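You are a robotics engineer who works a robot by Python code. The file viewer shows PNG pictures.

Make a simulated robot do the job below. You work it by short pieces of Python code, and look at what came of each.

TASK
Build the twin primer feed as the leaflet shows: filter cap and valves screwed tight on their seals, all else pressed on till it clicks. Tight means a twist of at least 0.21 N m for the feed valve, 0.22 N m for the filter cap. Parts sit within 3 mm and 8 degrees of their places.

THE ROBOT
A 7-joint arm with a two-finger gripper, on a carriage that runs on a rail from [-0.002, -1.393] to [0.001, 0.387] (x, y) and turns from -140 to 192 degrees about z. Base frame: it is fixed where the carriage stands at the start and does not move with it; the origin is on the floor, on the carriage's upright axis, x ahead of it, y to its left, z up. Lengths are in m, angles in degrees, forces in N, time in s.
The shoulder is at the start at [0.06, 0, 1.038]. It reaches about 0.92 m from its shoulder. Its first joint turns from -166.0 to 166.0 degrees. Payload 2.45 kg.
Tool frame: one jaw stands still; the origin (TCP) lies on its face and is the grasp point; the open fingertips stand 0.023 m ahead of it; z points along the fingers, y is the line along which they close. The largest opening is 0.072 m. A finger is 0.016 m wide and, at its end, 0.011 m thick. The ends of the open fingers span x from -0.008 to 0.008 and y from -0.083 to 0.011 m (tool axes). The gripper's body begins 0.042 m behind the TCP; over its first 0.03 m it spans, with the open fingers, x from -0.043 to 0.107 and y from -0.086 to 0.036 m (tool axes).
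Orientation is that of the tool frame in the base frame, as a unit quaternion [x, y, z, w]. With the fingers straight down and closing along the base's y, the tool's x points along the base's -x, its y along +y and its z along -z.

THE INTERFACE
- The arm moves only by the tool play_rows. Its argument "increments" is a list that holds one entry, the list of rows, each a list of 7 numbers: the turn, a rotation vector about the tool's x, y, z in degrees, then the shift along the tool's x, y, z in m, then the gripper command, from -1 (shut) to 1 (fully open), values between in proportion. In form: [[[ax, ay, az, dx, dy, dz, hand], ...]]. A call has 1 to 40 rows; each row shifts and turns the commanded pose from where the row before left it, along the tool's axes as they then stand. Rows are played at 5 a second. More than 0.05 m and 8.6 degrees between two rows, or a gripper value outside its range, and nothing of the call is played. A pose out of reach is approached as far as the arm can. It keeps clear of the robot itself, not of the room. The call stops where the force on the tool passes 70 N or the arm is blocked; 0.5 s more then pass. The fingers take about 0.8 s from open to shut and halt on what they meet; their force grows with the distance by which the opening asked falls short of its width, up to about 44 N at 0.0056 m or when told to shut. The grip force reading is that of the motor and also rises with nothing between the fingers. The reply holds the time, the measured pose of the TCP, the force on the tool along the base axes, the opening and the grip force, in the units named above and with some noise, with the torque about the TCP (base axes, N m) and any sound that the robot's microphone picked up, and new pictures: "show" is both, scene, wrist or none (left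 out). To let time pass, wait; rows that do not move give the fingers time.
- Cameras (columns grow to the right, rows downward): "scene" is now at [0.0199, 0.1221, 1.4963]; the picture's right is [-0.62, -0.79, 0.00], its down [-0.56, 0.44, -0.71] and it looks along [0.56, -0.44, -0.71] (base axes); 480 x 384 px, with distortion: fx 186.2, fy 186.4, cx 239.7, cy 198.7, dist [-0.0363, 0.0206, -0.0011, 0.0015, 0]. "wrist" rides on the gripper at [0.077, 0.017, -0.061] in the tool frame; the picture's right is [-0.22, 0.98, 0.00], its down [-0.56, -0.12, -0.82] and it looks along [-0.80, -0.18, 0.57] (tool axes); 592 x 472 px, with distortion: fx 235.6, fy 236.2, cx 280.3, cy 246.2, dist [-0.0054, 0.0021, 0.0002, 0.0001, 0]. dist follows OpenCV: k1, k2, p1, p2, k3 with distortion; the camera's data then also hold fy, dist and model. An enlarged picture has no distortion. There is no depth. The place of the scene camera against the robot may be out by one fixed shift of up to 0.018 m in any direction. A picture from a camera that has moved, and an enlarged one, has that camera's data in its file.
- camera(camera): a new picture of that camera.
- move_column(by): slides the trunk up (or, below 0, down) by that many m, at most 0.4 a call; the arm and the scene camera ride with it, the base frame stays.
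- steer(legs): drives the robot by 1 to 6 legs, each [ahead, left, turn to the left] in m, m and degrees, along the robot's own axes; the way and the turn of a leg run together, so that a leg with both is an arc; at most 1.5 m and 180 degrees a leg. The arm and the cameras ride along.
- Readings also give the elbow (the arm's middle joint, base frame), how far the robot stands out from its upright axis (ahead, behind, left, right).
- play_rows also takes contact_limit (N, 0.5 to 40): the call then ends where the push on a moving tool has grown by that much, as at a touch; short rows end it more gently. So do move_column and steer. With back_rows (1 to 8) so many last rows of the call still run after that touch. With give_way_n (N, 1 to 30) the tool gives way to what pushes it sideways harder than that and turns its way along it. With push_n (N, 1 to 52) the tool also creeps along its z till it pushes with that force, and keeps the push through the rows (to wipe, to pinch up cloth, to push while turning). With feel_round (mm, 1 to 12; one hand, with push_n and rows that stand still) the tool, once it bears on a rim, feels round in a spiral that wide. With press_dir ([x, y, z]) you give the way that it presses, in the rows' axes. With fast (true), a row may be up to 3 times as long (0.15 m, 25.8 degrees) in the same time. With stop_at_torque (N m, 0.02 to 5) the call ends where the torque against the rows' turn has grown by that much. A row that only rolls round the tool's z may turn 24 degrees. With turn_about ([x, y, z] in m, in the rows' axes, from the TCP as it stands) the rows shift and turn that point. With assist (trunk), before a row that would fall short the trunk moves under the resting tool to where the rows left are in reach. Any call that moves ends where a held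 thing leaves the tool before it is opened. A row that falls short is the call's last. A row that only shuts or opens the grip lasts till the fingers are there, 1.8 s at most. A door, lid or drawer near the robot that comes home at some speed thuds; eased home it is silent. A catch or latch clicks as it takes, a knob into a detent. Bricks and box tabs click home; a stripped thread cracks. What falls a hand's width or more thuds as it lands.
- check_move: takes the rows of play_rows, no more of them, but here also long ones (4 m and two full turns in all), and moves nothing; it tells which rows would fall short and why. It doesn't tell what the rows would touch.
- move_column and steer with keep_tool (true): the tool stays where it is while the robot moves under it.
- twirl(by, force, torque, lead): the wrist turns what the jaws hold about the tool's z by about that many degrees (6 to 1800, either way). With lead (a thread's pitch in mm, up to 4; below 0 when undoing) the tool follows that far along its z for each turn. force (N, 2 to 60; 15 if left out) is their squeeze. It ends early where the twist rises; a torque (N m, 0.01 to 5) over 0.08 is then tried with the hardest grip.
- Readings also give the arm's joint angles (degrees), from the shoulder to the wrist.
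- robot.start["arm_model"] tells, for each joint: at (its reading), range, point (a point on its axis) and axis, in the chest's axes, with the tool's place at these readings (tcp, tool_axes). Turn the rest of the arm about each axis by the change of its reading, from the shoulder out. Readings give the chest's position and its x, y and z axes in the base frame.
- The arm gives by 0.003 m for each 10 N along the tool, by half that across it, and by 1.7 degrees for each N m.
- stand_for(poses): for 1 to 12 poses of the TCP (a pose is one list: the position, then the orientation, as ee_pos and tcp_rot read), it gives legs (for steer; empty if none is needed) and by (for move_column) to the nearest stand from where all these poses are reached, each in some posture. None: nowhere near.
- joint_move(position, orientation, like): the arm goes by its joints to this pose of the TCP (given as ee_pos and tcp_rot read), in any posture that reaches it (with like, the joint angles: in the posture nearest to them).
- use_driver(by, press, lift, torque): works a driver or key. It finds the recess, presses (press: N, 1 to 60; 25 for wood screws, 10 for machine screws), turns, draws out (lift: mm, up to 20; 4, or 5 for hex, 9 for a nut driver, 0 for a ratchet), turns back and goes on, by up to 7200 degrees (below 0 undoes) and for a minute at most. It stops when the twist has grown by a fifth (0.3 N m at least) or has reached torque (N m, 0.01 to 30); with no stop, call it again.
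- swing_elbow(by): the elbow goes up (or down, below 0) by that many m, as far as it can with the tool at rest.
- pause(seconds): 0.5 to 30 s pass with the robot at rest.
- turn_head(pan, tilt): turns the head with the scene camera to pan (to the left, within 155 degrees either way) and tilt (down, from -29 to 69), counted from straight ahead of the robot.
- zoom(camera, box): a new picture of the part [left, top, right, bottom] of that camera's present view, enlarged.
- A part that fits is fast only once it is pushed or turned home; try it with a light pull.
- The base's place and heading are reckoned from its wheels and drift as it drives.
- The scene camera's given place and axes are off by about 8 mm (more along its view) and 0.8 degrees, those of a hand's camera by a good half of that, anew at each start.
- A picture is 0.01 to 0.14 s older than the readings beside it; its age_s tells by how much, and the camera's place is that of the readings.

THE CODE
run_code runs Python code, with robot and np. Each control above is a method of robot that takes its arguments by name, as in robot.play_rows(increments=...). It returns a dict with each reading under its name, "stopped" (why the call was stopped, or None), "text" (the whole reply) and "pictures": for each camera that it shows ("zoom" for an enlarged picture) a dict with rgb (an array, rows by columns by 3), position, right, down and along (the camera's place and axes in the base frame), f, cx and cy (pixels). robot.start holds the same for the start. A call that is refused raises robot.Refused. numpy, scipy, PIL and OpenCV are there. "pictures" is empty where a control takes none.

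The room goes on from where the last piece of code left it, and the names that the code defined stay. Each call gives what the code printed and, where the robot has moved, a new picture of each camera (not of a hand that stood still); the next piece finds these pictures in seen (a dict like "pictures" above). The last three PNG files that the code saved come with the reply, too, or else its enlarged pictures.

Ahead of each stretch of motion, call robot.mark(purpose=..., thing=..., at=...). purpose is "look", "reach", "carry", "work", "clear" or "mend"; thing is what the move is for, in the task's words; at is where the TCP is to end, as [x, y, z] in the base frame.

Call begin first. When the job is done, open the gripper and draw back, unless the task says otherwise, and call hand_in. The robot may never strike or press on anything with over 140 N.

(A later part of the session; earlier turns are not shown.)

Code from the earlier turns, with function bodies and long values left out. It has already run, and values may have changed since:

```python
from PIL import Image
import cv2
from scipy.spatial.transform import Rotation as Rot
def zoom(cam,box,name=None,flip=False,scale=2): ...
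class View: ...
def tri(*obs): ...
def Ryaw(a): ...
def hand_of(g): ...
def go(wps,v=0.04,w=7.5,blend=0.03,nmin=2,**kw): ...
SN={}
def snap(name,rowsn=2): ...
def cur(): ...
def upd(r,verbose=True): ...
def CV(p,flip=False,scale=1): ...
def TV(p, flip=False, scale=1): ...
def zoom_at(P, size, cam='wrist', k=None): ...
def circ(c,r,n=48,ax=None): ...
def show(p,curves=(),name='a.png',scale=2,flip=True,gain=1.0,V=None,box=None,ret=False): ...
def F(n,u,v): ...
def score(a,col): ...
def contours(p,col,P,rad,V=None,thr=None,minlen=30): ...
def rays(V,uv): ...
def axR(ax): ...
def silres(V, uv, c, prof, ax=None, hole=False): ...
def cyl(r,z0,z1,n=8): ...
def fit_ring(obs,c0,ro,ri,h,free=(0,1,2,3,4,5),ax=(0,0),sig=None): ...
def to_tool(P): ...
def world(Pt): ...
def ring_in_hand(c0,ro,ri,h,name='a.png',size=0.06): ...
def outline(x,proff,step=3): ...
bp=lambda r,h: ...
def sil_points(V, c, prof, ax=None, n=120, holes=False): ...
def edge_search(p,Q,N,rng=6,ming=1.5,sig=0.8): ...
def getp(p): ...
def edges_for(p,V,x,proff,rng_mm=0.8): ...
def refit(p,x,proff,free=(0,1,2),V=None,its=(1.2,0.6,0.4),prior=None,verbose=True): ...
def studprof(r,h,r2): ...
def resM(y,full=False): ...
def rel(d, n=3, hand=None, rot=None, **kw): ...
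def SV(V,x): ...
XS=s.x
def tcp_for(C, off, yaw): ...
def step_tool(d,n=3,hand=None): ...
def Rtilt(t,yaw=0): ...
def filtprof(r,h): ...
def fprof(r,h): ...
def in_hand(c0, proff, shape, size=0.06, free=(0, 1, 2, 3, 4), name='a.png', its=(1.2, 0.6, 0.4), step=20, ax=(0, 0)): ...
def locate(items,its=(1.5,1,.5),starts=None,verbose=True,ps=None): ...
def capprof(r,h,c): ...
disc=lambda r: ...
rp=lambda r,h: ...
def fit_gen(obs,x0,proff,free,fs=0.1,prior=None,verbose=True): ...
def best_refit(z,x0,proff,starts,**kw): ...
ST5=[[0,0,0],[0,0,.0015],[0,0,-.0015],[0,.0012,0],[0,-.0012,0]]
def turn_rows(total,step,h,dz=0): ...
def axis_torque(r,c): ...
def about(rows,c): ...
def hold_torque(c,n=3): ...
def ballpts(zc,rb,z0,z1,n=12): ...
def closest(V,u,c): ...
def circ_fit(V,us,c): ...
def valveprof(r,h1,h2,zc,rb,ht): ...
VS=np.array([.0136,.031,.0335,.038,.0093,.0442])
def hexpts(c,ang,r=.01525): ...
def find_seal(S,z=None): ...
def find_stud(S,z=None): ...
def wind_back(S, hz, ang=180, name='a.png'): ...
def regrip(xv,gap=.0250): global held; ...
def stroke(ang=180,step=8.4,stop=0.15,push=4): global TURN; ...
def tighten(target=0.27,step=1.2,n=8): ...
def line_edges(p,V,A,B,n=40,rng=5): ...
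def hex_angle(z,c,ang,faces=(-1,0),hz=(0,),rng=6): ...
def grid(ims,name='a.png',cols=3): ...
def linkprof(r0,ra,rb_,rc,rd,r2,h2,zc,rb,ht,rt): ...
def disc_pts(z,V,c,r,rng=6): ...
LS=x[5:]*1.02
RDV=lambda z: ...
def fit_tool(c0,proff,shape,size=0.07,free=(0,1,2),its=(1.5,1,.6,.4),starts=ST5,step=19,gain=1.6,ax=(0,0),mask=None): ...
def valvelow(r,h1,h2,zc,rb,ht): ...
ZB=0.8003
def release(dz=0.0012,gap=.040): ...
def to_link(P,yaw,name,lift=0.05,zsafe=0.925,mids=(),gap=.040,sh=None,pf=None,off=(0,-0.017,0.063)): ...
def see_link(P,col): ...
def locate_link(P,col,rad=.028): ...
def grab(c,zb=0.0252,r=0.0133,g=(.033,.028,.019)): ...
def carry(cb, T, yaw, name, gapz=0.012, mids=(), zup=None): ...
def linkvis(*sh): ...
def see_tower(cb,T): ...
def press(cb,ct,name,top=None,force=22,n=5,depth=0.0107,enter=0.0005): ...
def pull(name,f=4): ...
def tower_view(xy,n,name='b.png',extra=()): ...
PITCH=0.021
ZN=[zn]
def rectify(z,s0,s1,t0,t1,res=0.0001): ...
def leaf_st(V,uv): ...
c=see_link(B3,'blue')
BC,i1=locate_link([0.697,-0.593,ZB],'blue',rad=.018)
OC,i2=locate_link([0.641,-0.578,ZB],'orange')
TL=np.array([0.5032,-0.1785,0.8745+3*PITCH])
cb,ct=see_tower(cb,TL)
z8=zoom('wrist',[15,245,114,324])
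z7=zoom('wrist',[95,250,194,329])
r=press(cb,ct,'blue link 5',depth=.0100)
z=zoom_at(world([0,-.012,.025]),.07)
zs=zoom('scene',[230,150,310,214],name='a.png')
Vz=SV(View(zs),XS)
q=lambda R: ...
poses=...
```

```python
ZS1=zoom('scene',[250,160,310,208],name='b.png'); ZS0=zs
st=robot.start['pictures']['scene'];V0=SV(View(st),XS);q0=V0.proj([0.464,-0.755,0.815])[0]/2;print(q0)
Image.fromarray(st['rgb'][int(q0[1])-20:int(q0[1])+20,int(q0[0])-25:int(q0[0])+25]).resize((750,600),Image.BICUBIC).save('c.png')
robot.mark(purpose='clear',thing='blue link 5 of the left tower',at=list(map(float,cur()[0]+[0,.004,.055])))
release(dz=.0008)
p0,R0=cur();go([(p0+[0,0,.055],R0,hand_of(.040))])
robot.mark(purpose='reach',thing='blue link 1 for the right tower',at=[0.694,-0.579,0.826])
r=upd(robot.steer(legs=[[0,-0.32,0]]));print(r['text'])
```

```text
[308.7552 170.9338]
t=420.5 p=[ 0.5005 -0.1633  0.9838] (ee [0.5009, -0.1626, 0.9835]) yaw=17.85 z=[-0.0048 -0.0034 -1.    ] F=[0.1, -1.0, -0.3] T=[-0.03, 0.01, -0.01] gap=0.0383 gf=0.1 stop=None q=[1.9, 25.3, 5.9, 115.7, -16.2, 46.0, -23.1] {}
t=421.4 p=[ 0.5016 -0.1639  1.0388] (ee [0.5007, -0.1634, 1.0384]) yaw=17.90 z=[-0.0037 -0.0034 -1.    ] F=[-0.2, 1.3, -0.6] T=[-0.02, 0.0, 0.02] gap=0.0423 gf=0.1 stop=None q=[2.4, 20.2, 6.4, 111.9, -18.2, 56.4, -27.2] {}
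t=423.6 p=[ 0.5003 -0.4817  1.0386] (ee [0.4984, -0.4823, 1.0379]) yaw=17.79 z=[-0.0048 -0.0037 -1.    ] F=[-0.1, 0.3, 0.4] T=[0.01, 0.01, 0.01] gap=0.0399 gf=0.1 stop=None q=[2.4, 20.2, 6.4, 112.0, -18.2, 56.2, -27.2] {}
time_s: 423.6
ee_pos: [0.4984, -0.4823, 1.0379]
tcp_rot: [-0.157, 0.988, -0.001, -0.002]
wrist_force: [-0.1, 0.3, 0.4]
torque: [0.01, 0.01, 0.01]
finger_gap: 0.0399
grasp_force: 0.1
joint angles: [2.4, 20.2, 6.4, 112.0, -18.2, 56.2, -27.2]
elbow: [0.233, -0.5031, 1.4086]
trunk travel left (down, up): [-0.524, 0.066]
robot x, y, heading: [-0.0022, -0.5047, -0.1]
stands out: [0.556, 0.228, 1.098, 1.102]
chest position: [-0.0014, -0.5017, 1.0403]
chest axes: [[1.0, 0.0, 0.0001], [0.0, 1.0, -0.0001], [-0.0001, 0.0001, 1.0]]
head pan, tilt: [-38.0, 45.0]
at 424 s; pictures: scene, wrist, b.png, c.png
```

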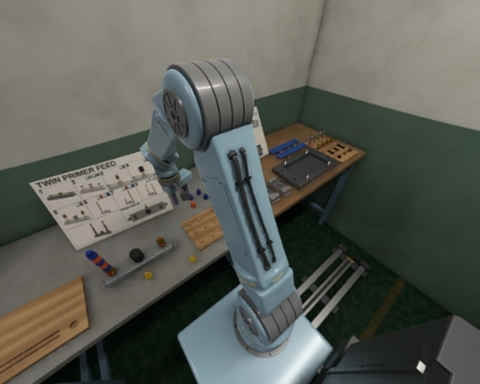

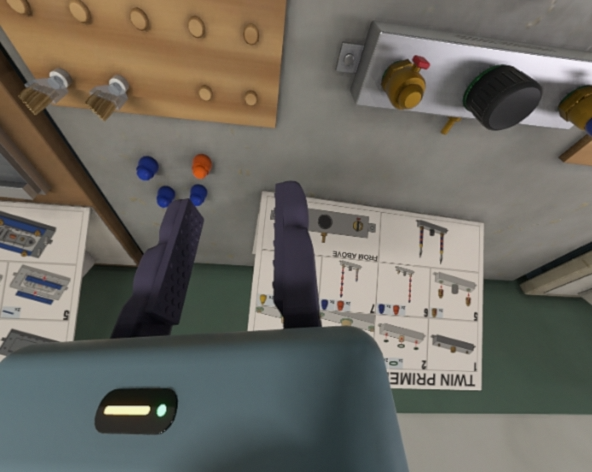

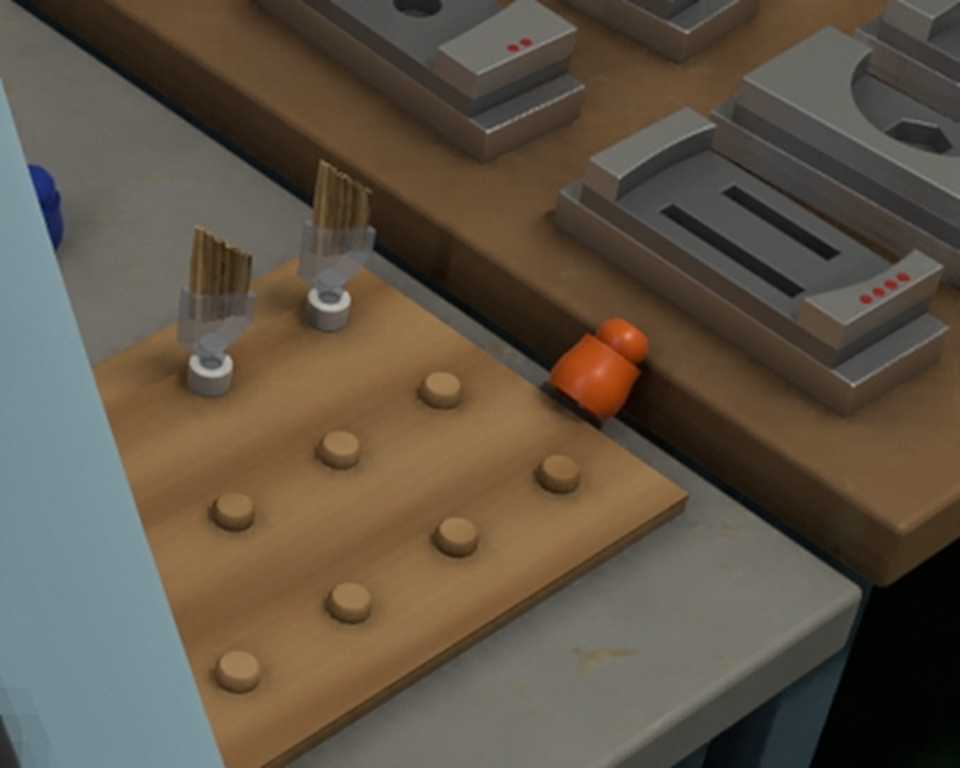

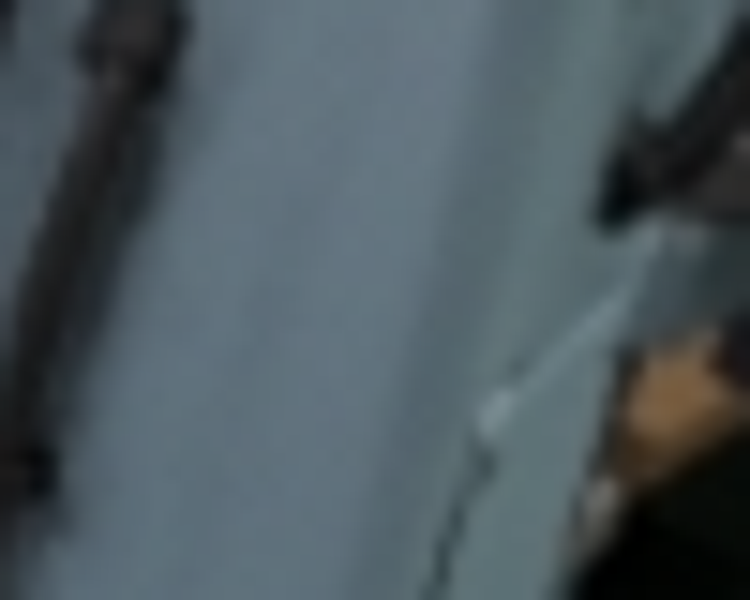

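```python
snap('s18',2);Image.fromarray(SN['s18']['p']['rgb'][::-1,::-1]).save('a.png')
VR=np.r_[0.5025,-0.3695,0.8402]
zv=zoom_at(VR+[0,0,.025],.08)
xv=best_refit(zv,np.r_[VR,0,0,VS],valveprof,[[0,0,0],[-.002,0,0],[.002,0,0],[0,.002,0],[0,-.002,0]],its=(2,1.2,.6,.4),free=(0,1))
ims=[show(zv,outline(xv,valveprof,20),ret=True,scale=1)]
LK={}
for n,P,col in [('BC',BC,'blue'),('OC',OC,'orange'),('BA',[.652,-.655,ZB],'blue'),('BB',[.706,-.647,ZB],'blue')]:
    LK[n],im=locate_link(P,col,rad=.022);ims.append(im)
print(LK)
zb1=zoom_at([0.549,-0.652,0.84],.08);zb2=zoom_at([0.548,-0.709,0.84],.08)
grid(ims,'b.png',3)
grid([cv2.resize(z['rgb'][::-1,::-1],None,fx=1.5,fy=1.5,interpolation=cv2.INTER_CUBIC) for z in (zb1,zb2)],'c.png',2)
for n in SN:
    V=CV(n);P=np.array([0.464,-0.755,0.815]);qq=V.proj(P)[0]
    if (P-V.o)@V.R[:,2]>0 and 0<qq[0]<1776 and 0<qq[1]<SN[n]['p']['rgb'].shape[0]: print(n,qq)
```

```text
best [ 0.5041 -0.3703  0.8402  0.      0.      0.0136  0.031   0.0335  0.038   0.0093  0.0442] score 60
{'BC': array([ 0.7   , -0.5958,  0.8003]), 'OC': array([ 0.6441, -0.5808,  0.8003]), 'BA': array([ 0.6556, -0.6595,  0.8003]), 'BB': array([ 0.709 , -0.6493,  0.8003])}
s0 [425.2199 662.0161]
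at 424 s; pictures: a.png, b.png, c.png
```

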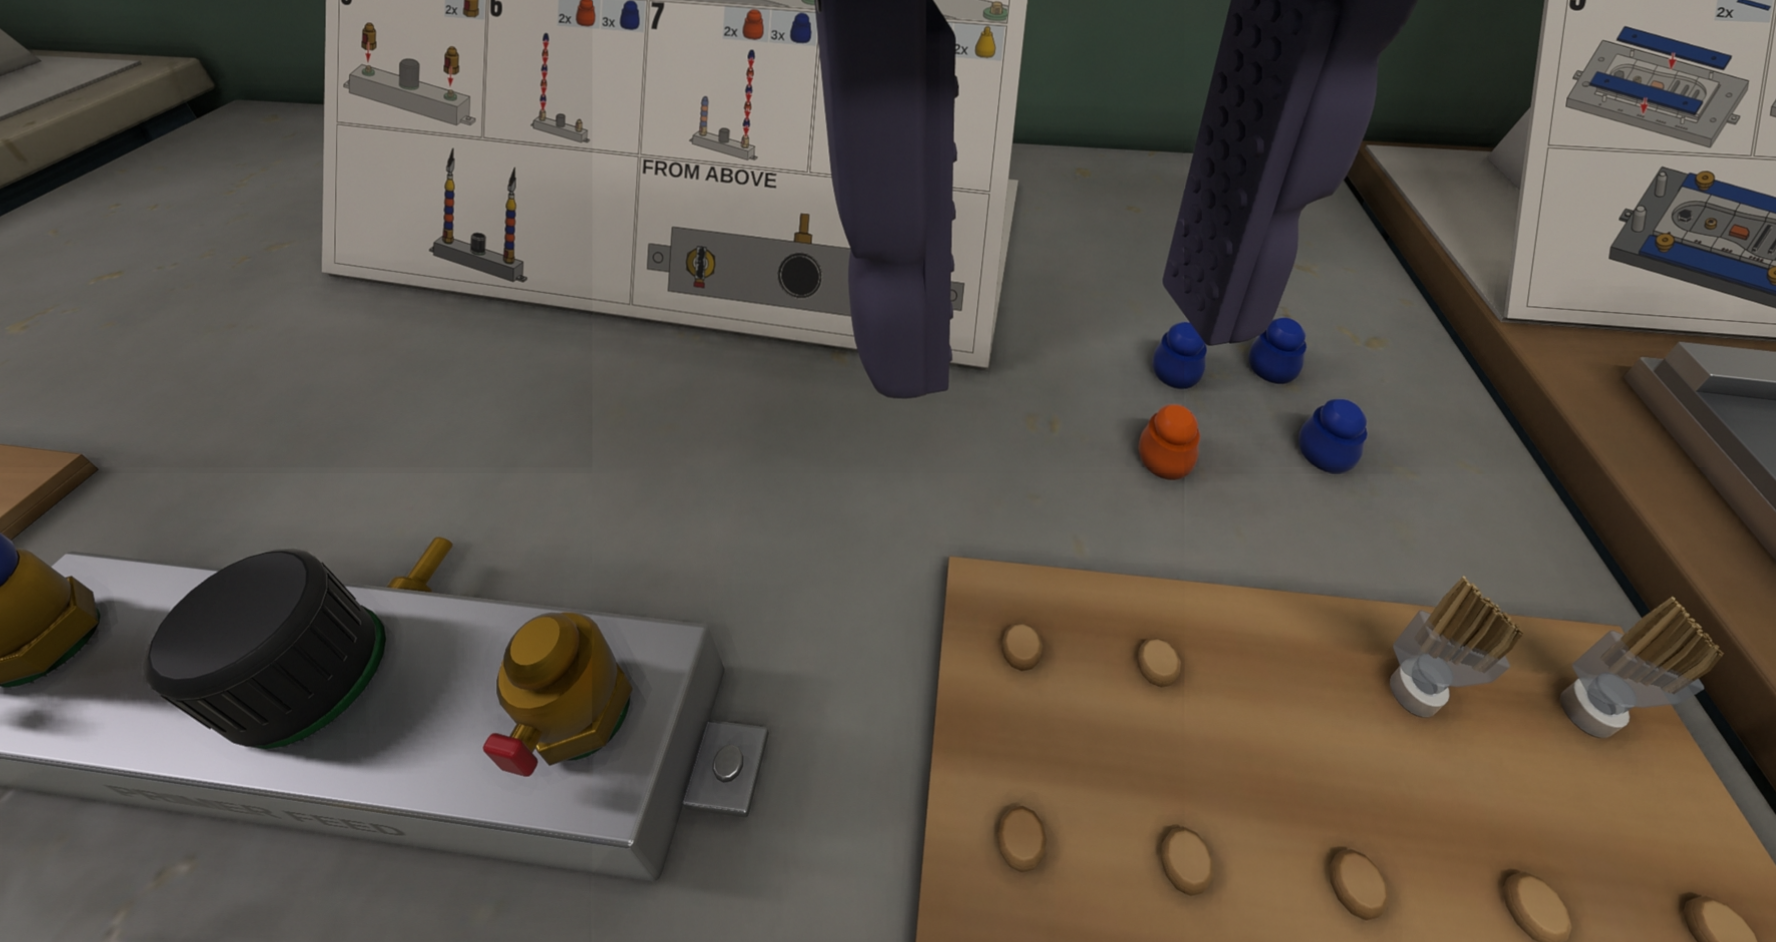

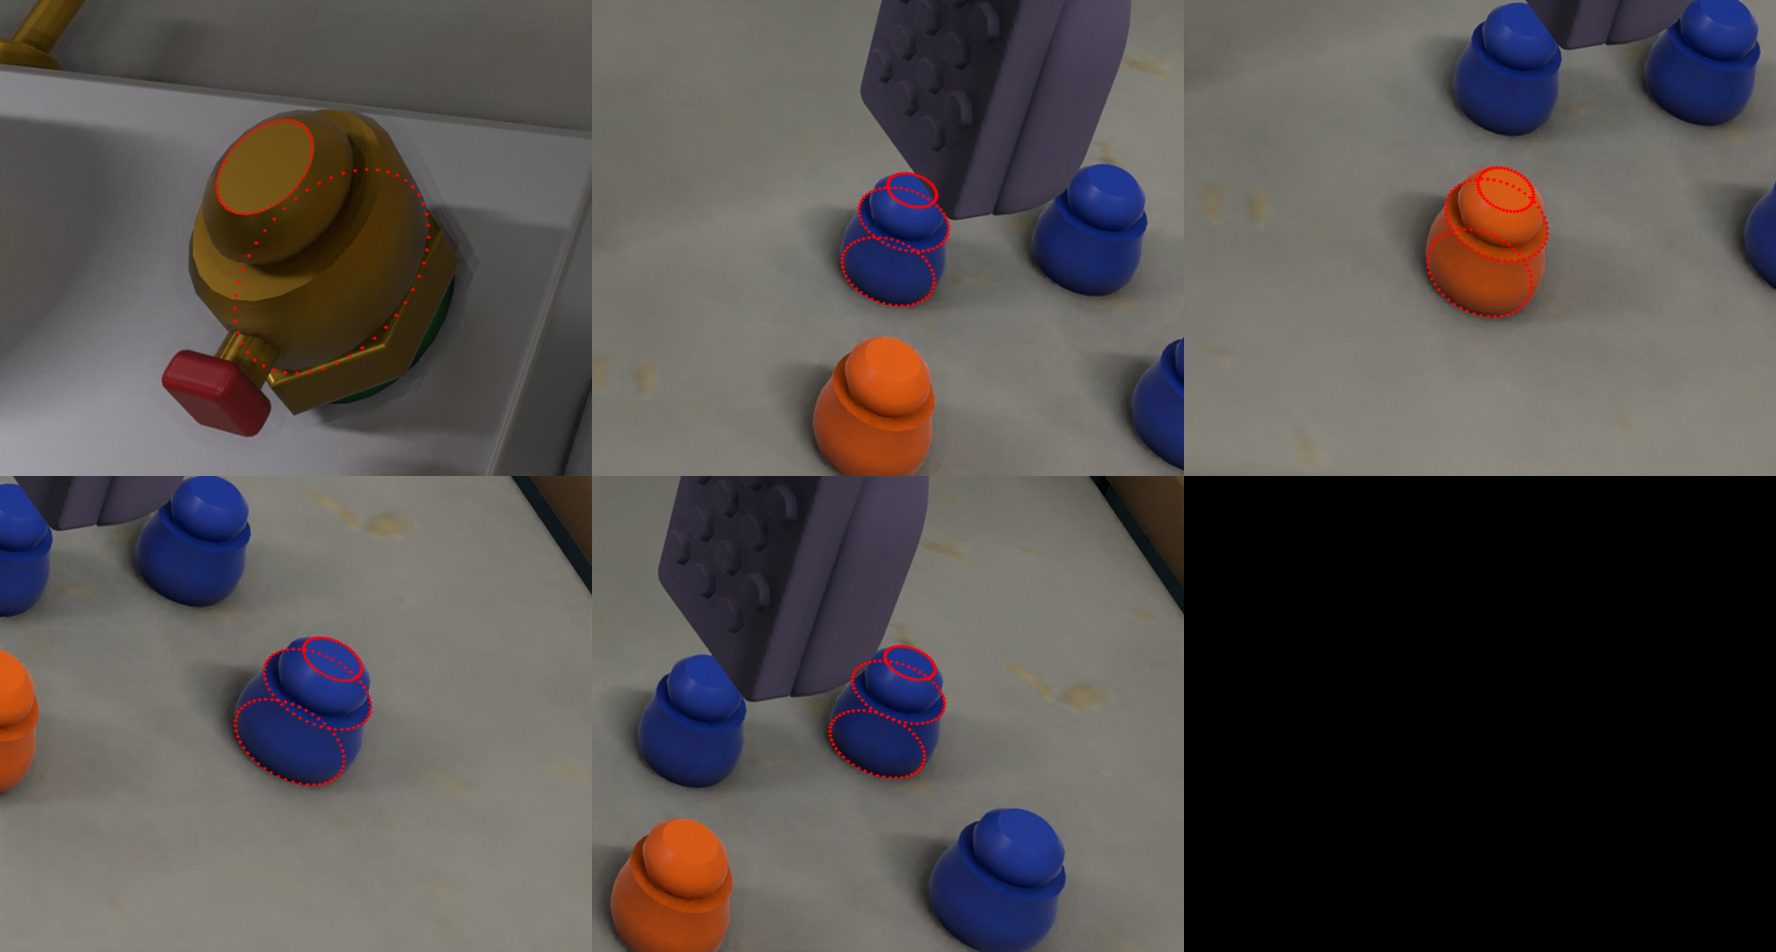

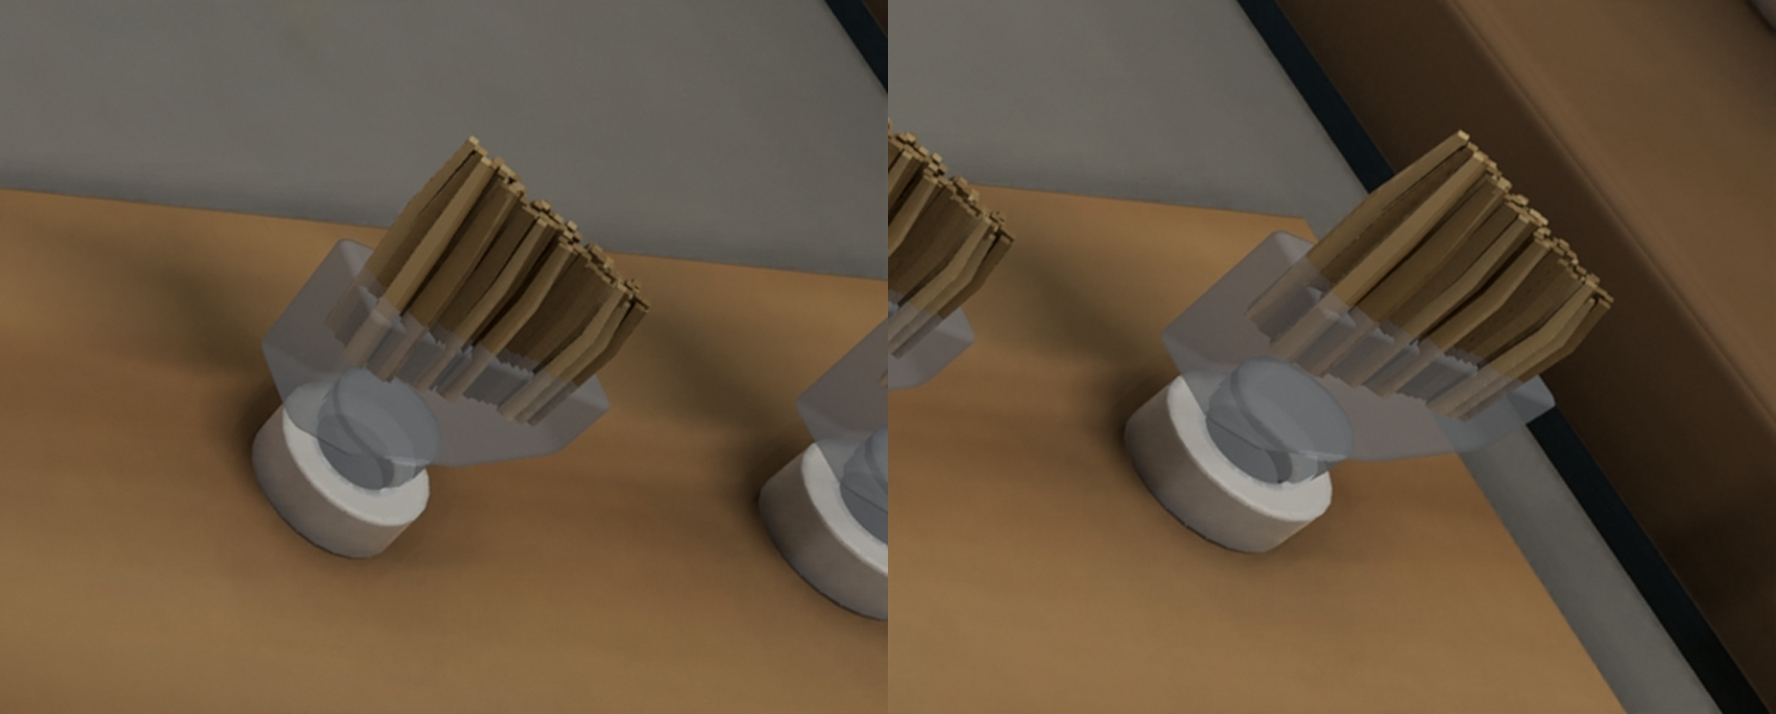

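```python
ZBR=[zb1,zb2]
P=(LK['BC']+BC)/2+[0,-.001,0]
H=tcp_for(P,(0,-0.017,0.063),50)
robot.mark(purpose='reach',thing='blue link 1 for the right tower',at=list(map(float,H-[0,0,.0375])))
go([(np.r_[H[:2],0.92],Ryaw(50),hand_of(.040)),(H,None,None)],blend=.04)
c=see_link(P,'blue')
print([to_tool(LK[k]).round(3) for k in ('OC','BB')],to_tool([0.549,-0.652,0.87]))
```

```text
t=426.0 p=[ 0.6864 -0.5832  0.8621] (ee [0.6853, -0.583, 0.8629]) yaw=49.98 z=[-0.0059 -0.0019 -1.    ] F=[0.7, -0.2, -0.5] T=[0.0, 0.02, -0.03] gap=0.0399 gf=0.0 stop=None q=[13.1, 57.9, 10.8, 73.5, -27.7, 58.3, -65.1] {}
best [ 0.0005 -0.0174 -0.0616  0.      0.      0.0122  0.0131  0.0133  0.0128  0.0113  0.0115  0.0203  0.0243  0.0094  0.031   0.0061] score 77
tool [-0.0005 -0.0174  0.0616] world [ 0.6996 -0.5941  0.8005] by ee z 0.8012744765917671
[array([0.025, 0.034, 0.062]), array([ 0.036, -0.06 ,  0.062])] [ 0.141   0.061  -0.0069]
at 426 s; pictures: scene, wrist, a.png
```

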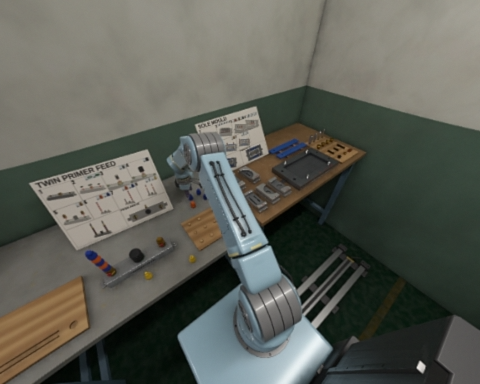

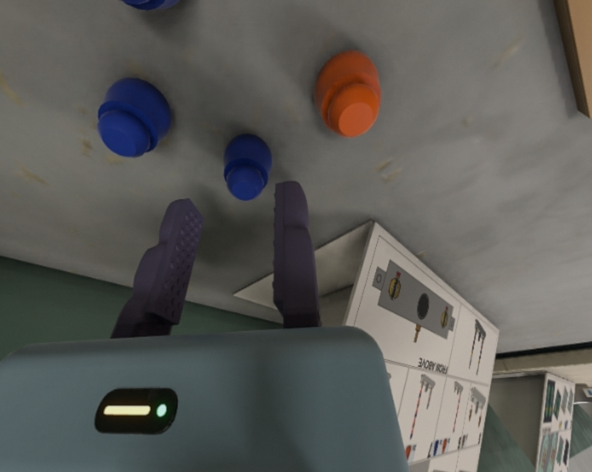

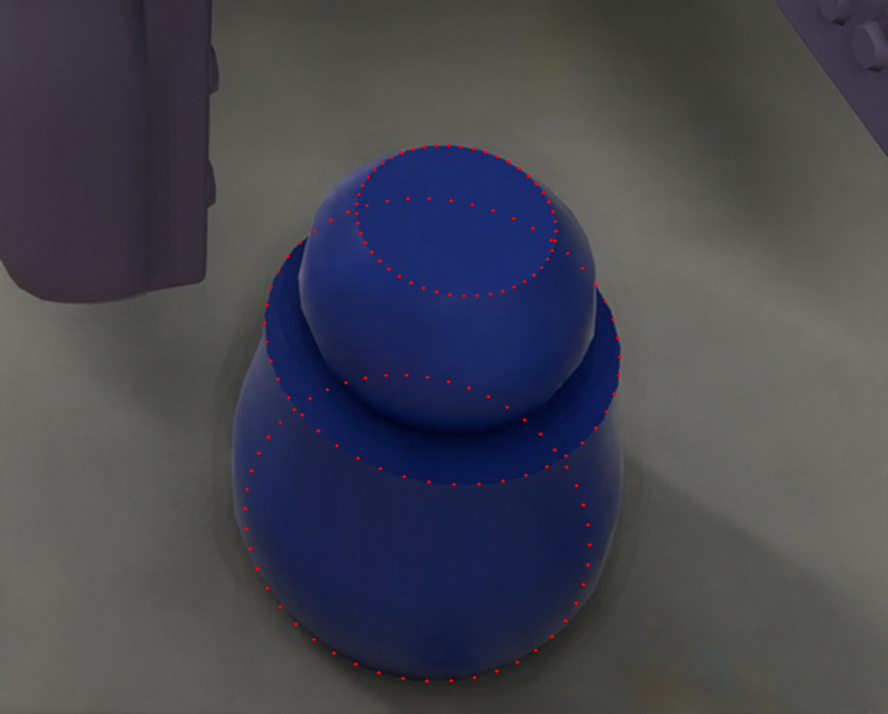

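```python
OC,i1=locate_link(LK['OC'],'orange');BB,i2=locate_link(LK['BB'],'blue');print(OC,BB)
cb=grab(c,zb=.0256)
VR=np.r_[0.5035,-0.3700,0.8402]
carry(cb,VR+[0,0,.0442-LS[9]],65,'blue link 1 onto the right valve')
cb,xh,i1=fit_tool(cb,linkprof,LS,size=.06,free=(0,1,2,3,4),starts=ST5[:3])
cv_,xv,i2=fit_tool(to_tool(VR),valveprof,VS,size=.08)
print(cb,np.degrees(xh[3:5]),cv_,world(cv_));grid([i1,i2],cols=2)
```

```text
[ 0.6439 -0.5791  0.8003] [ 0.71   -0.6475  0.8003]
t=428.4 p=[ 0.6903 -0.5853  0.8263] (ee [0.6904, -0.5863, 0.8273]) yaw=50.01 z=[-0.0034 -0.002  -1.    ] F=[-0.3, 1.0, -0.1] T=[-0.04, -0.04, 0.0] gap=0.0251 gf=37.2 stop=None q=[13.0, 61.7, 10.5, 71.9, -27.5, 55.6, -64.2] {'mean force': [0.14, 0.09, 0.11]}
best [ 0.0001 -0.0127 -0.0263  0.      0.      0.0122  0.0131  0.0133  0.0128  0.0113  0.0115  0.0203  0.0243  0.0094  0.031   0.0061] score 67
in hand [-0.0001 -0.0127  0.0263]
t=431.4 p=[ 0.4893 -0.366   0.9224] (ee [0.491, -0.366, 0.9233]) yaw=65.08 z=[ 0.0037  0.0012 -1.    ] F=[-0.5, 0.8, 0.5] T=[0.01, 0.01, -0.01] gap=0.0248 gf=42.9 stop=None q=[-6.3, 33.3, 14.8, 116.4, -24.9, 36.9, -42.8] {}
best [ 0.     -0.0126 -0.0262 -0.0047  0.0016  0.0122  0.0131  0.0133  0.0128  0.0113  0.0115  0.0203  0.0243  0.0094  0.031   0.0061] score 67
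best [ 0.0011 -0.0124 -0.0814  0.      0.      0.0136  0.031   0.0335  0.038   0.0093  0.0442] score 56
[-0.     -0.0126  0.0262] [-0.2675  0.0922] [-0.0011 -0.0124  0.0814] [ 0.5013 -0.3701  0.841 ]
at 431 s; pictures: scene, wrist, a.png
```

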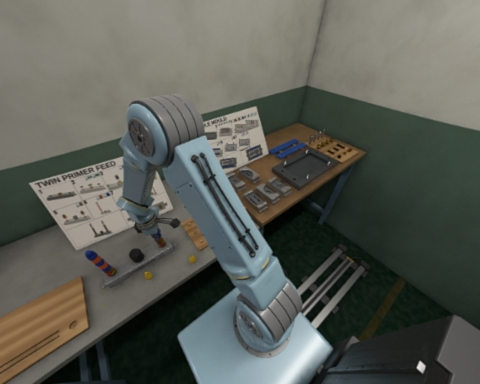

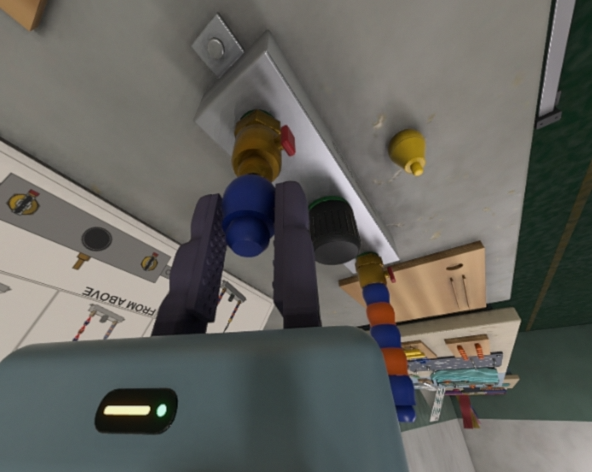

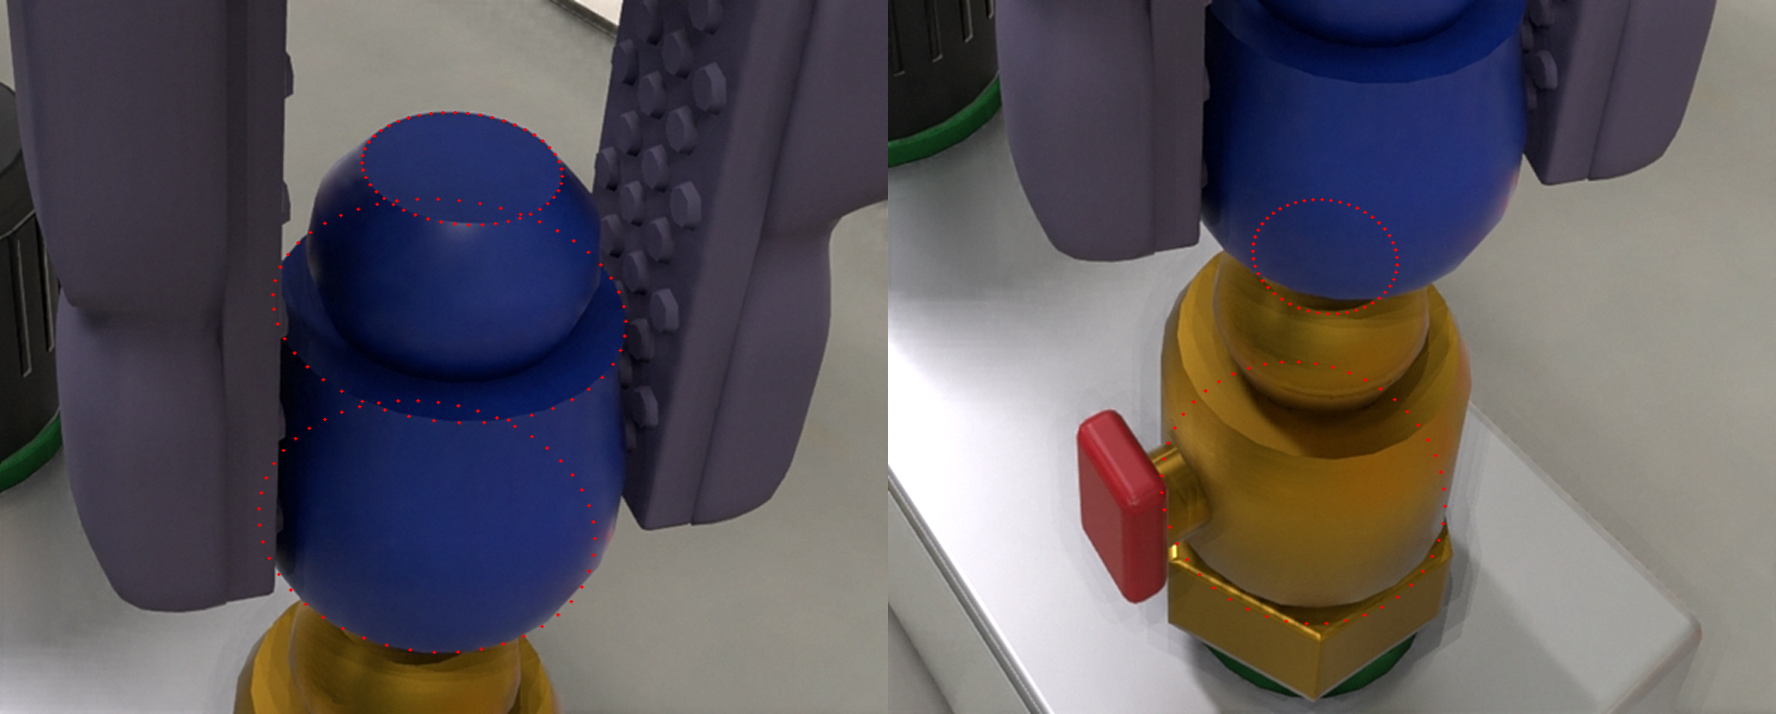

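```python
ct=cv_+[0.0004,0,0]
r=press(cb,ct,'blue link 1 of the right tower',top=.0442,depth=.0105)
if r.get('heard'): pull('blue link 1 of the right tower',f=4.5)
z=zoom_at(world([0,-.012,.025]),.07);Image.fromarray(z['rgb'][::-1,::-1]).resize((888,708)).save('a.png')
tower_view([0.5035,-0.1795],5)
ZN.append(zoom_at([0.431,-0.277,0.817],.06))
```

```text
t=432.3 p=[ 0.4904 -0.3663  0.9104] (ee [0.4897, -0.3655, 0.9124]) yaw=65.05 z=[ 0.0034  0.0023 -1.    ] F=[0.9, -0.1, -0.1] T=[0.01, 0.0, -0.01] gap=0.0248 gf=42.8 stop=None q=[-6.7, 34.7, 14.2, 116.7, -25.0, 35.0, -41.7] {}
t=433.7 p=[ 0.4916 -0.3632  0.9011] (ee [0.4908, -0.3633, 0.8998]) yaw=65.27 z=[ 0.0173  0.0023 -0.9998] F=[2.0, 1.7, 14.1] T=[-0.02, -0.18, 0.07] gap=0.0248 gf=42.4 stop=None q=[-7.7, 35.8, 13.3, 117.0, -25.3, 32.4, -40.1] {'mean force': [2.95, 2.13, 13.38], 'heard': 'snap'}
sunk 0.023499999999999965 expected 0.02145536792490623 heard snap
t=434.7 p=[ 0.49   -0.3645  0.9007] (ee [0.4911, -0.3633, 0.9]) yaw=65.22 z=[ 0.0057  0.0013 -1.    ] F=[1.5, 2.0, -5.1] T=[0.06, -0.12, 0.04] gap=0.0248 gf=42.5 stop=None q=[-7.3, 35.9, 13.7, 116.7, -25.2, 33.3, -40.7] {'mean force': [2.46, 2.24, -5.03]}
pull [2.46, 2.24, -5.03] rise 0.00019999999999997797 heard None
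at 435 s; pictures: scene, wrist, a.png, b.png
```

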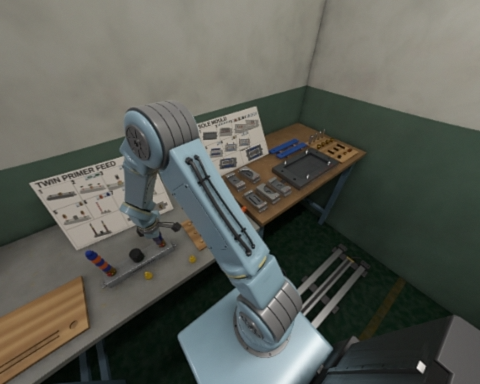

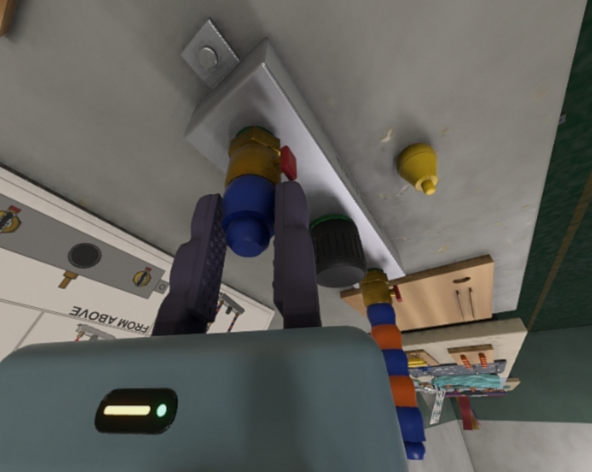

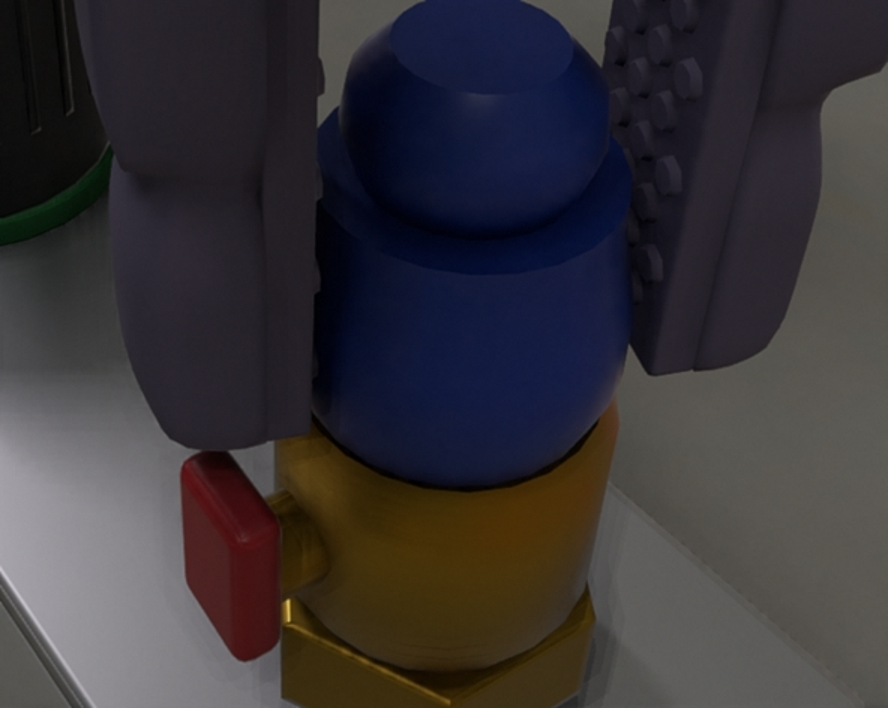

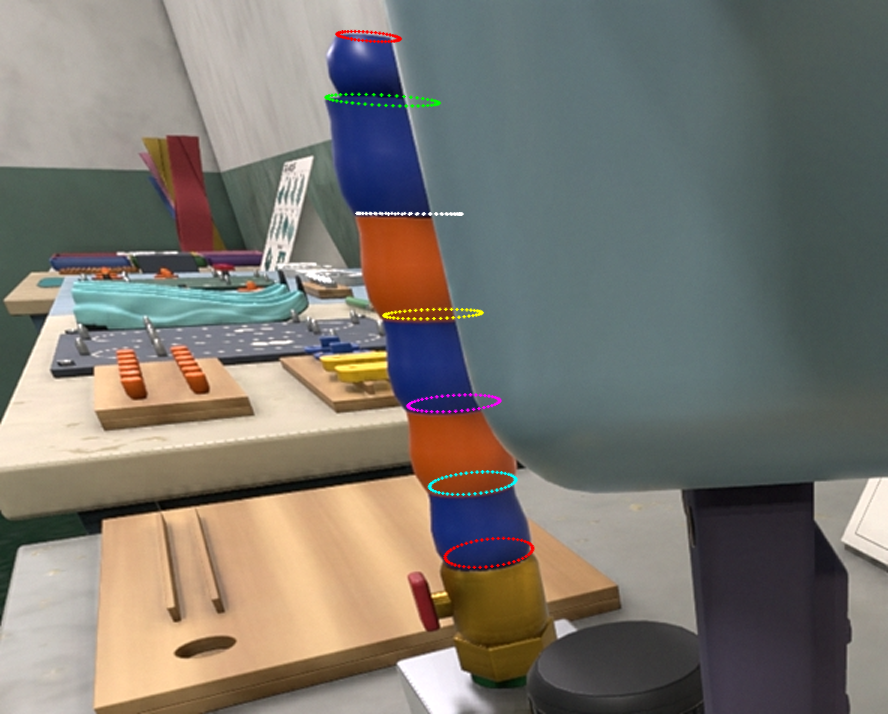

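```python
ZS2=zoom('scene',[218,180,298,244],name='a.png')
V=CV('s0');qq=V.proj([0.464,-0.755,0.815])[0]
show('s0',[],name='b.png',box=[qq[0]-150,qq[1]-120,qq[0]+150,qq[1]+120],scale=3,gain=1.2)
```

```text
at 435 s; pictures: a.png, b.png
```

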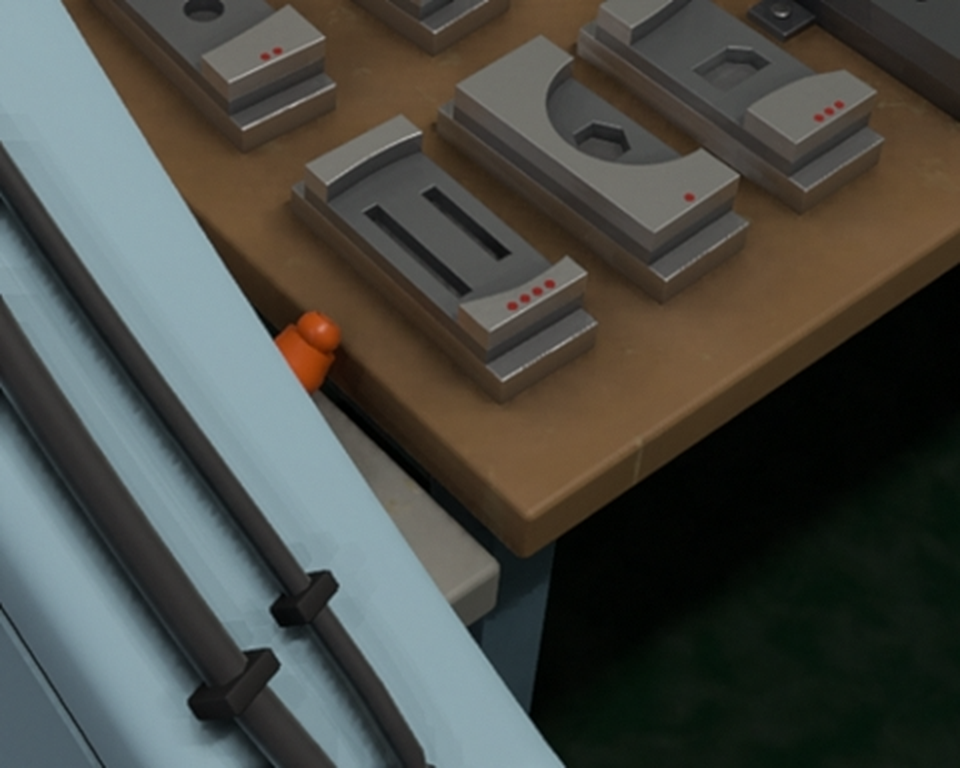

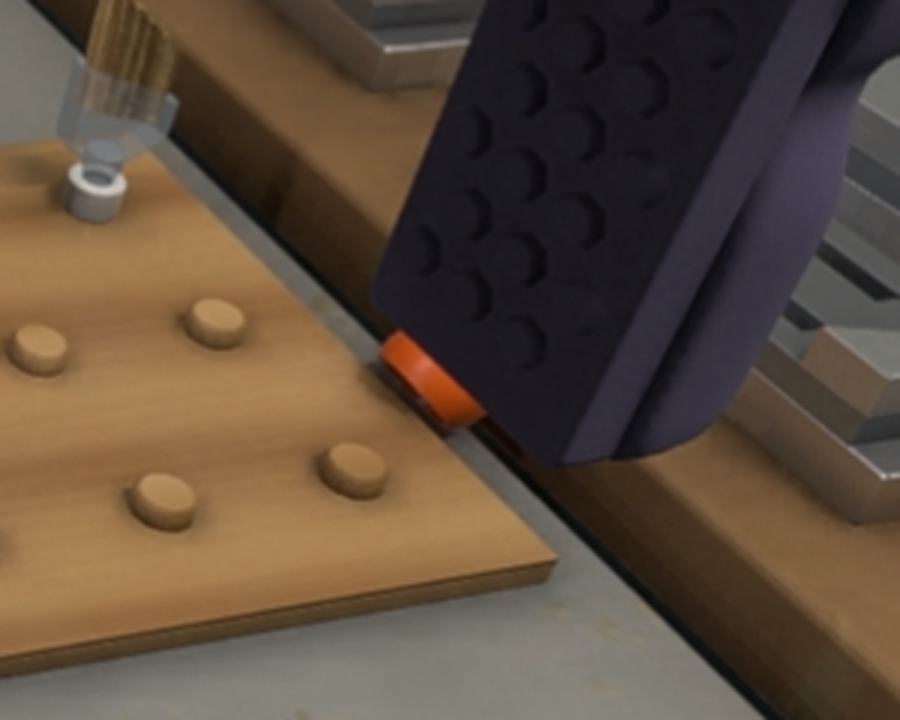

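```python
V1=SV(View(ZS1),XS);V2=SV(View(ZS2),XS)
print(ZS1['rgb'].shape)
for nm,a,b in [('ball',(622,343),(318,332)),('bench corner top',(903,535),(530,516)),('mould4 near corner bottom',(849,413),(503,400)),('mould4 near corner ledge',(849,383),(502,375)),('mould4 block top corner',(838,326),(487,333)),('mould4 block top corner2',(799,299),(459,305)),('mould4 far ledge',(560,190),(292,186)),('mould4 far block',(590,157),(305,166)),('our bench corner',(861,592),(499,565))]:
    print(nm,*tri((V1,*a),(V2,*b)))
V1s=SV(View(ZS1,False,1),XS);V2s=SV(View(ZS2,False,1),XS)
def orange_contour(z):
    s=cv2.resize(score(z['rgb'],'orange'),None,fx=3,fy=3);m=(s>0.47).astype(np.uint8)
    cs,_=cv2.findContours(m,cv2.RETR_EXTERNAL,cv2.CHAIN_APPROX_NONE);c=max(cs,key=cv2.contourArea)[:,0];return (c[::4]+.5)/3-.5
c1=orange_contour(ZS1);c2=orange_contour(ZS2)
ln=np.cross([277/2,342/2,1],[310/2,392/2,1]);ln=ln/np.hypot(*ln[:2]);c2=c2[np.abs(np.c_[c2,np.ones(len(c2))]@ln)>2]
x4=fit_gen([(V1s,c1),(V2s,c2)],np.r_[0.464,-0.748,0.808,0,-.6,LS],linkprof,(0,1,2,3,4),fs=.4)
print('tilt',np.degrees(np.arcsin(np.hypot(x4[3],x4[4]))))
grid([show(z,outline(x4,linkprof,19),V=V,flip=False,ret=True,scale=4,box=[q_[0]-70,q_[1]-70,q_[0]+70,q_[1]+70]) for z,V,q_ in ((ZS1,V1s,c1.mean(0)),(ZS2,V2s,c2.mean(0)))],'a.png',2)
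```

```text
(384, 480, 3)
ball [ 0.4653 -0.7657  0.8215] [0.0009 0.0009]
bench corner top [ 0.3499 -0.7777  0.8093] [0.0005 0.0005]
mould4 near corner bottom [ 0.3952 -0.8036  0.8172] [0.001 0.001]
mould4 near corner ledge [ 0.4002 -0.8066  0.8256] [0.001 0.001]
mould4 block top corner [ 0.408  -0.8033  0.8468] [0.0017 0.0017]
mould4 block top corner2 [ 0.4258 -0.8045  0.8466] [0.0015 0.0015]
mould4 far ledge [ 0.5319 -0.8044  0.8298] [0.0011 0.0011]
mould4 far block [ 0.5199 -0.8016  0.8526] [0.0013 0.0013]
our bench corner [ 0.3495 -0.7629  0.7913] [0.001 0.001]
fit [ 0.4881 -0.7723  0.7801  0.082  -0.7033  0.0122  0.0131  0.0133  0.0128  0.0113  0.0115  0.0203  0.0243  0.0094  0.031   0.0061] med res mm 0.671 inl 0.14 score 11
tilt 45.07984490433321
at 435 s; pictures: a.png
```

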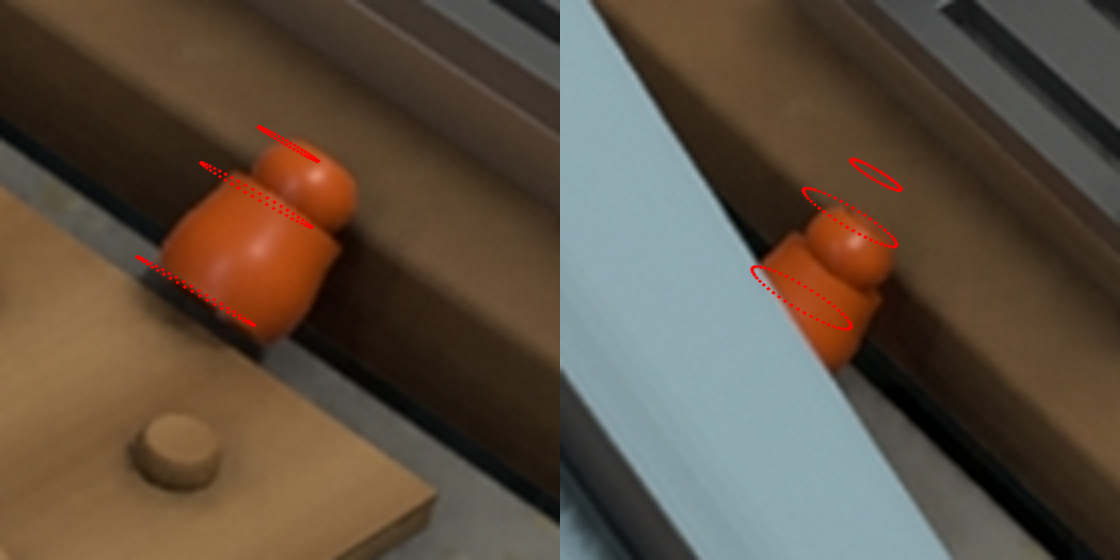

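```python
print(len(c1),len(c2),c1.mean(0),c2.mean(0))
ax0=np.array([0,-.6,.8]);x4=np.r_[np.array([0.4653,-0.7657,0.8215])-ax0*.0243,0,-.6,LS]
def multi(x,obs,free,its=(3,2,1.2)):
    for rg in its:
        E=[(V,edges_for(z,V,x,linkprof,rg)) for z,V in obs]
        if len(obs)>1: E[1]=(E[1][0],E[1][1][np.c_[E[1][1],np.ones(len(E[1][1]))]@ln*np.sign(np.r_[160,166,1]@ln)>2])
        x=fit_gen(E,x,linkprof,free,fs=.3)
    return x
x4=multi(x4,[(ZS1,V1s),(ZS2,V2s)],(0,1,2,3,4))
print('tilt',np.degrees(np.arcsin(np.hypot(x4[3],x4[4]))))
grid([show(z,outline(x4,linkprof,19),V=V,flip=False,ret=True,scale=4,box=[q_[0]-70,q_[1]-70,q_[0]+70,q_[1]+70]) for z,V,q_ in ((ZS1,V1s,c1.mean(0)),(ZS2,V2s,c2.mean(0)))],'a.png',2)
```

```text
45 60 [305.8889 194.7926] [157.3833 174.4111]
fit [ 0.4616 -0.7457  0.8071  0.0116 -0.6941  0.0122  0.0131  0.0133  0.0128  0.0113  0.0115  0.0203  0.0243  0.0094  0.031   0.0061] med res mm 0.204 inl 0.4 score 48
fit [ 0.4614 -0.7453  0.8074 -0.011  -0.6782  0.0122  0.0131  0.0133  0.0128  0.0113  0.0115  0.0203  0.0243  0.0094  0.031   0.0061] med res mm 0.183 inl 0.4 score 41
fit [ 0.4606 -0.7446  0.8084 -0.0057 -0.6785  0.0122  0.0131  0.0133  0.0128  0.0113  0.0115  0.0203  0.0243  0.0094  0.031   0.0061] med res mm 0.146 inl 0.5 score 51
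tilt 42.73049080291832
at 435 s; pictures: a.png
```

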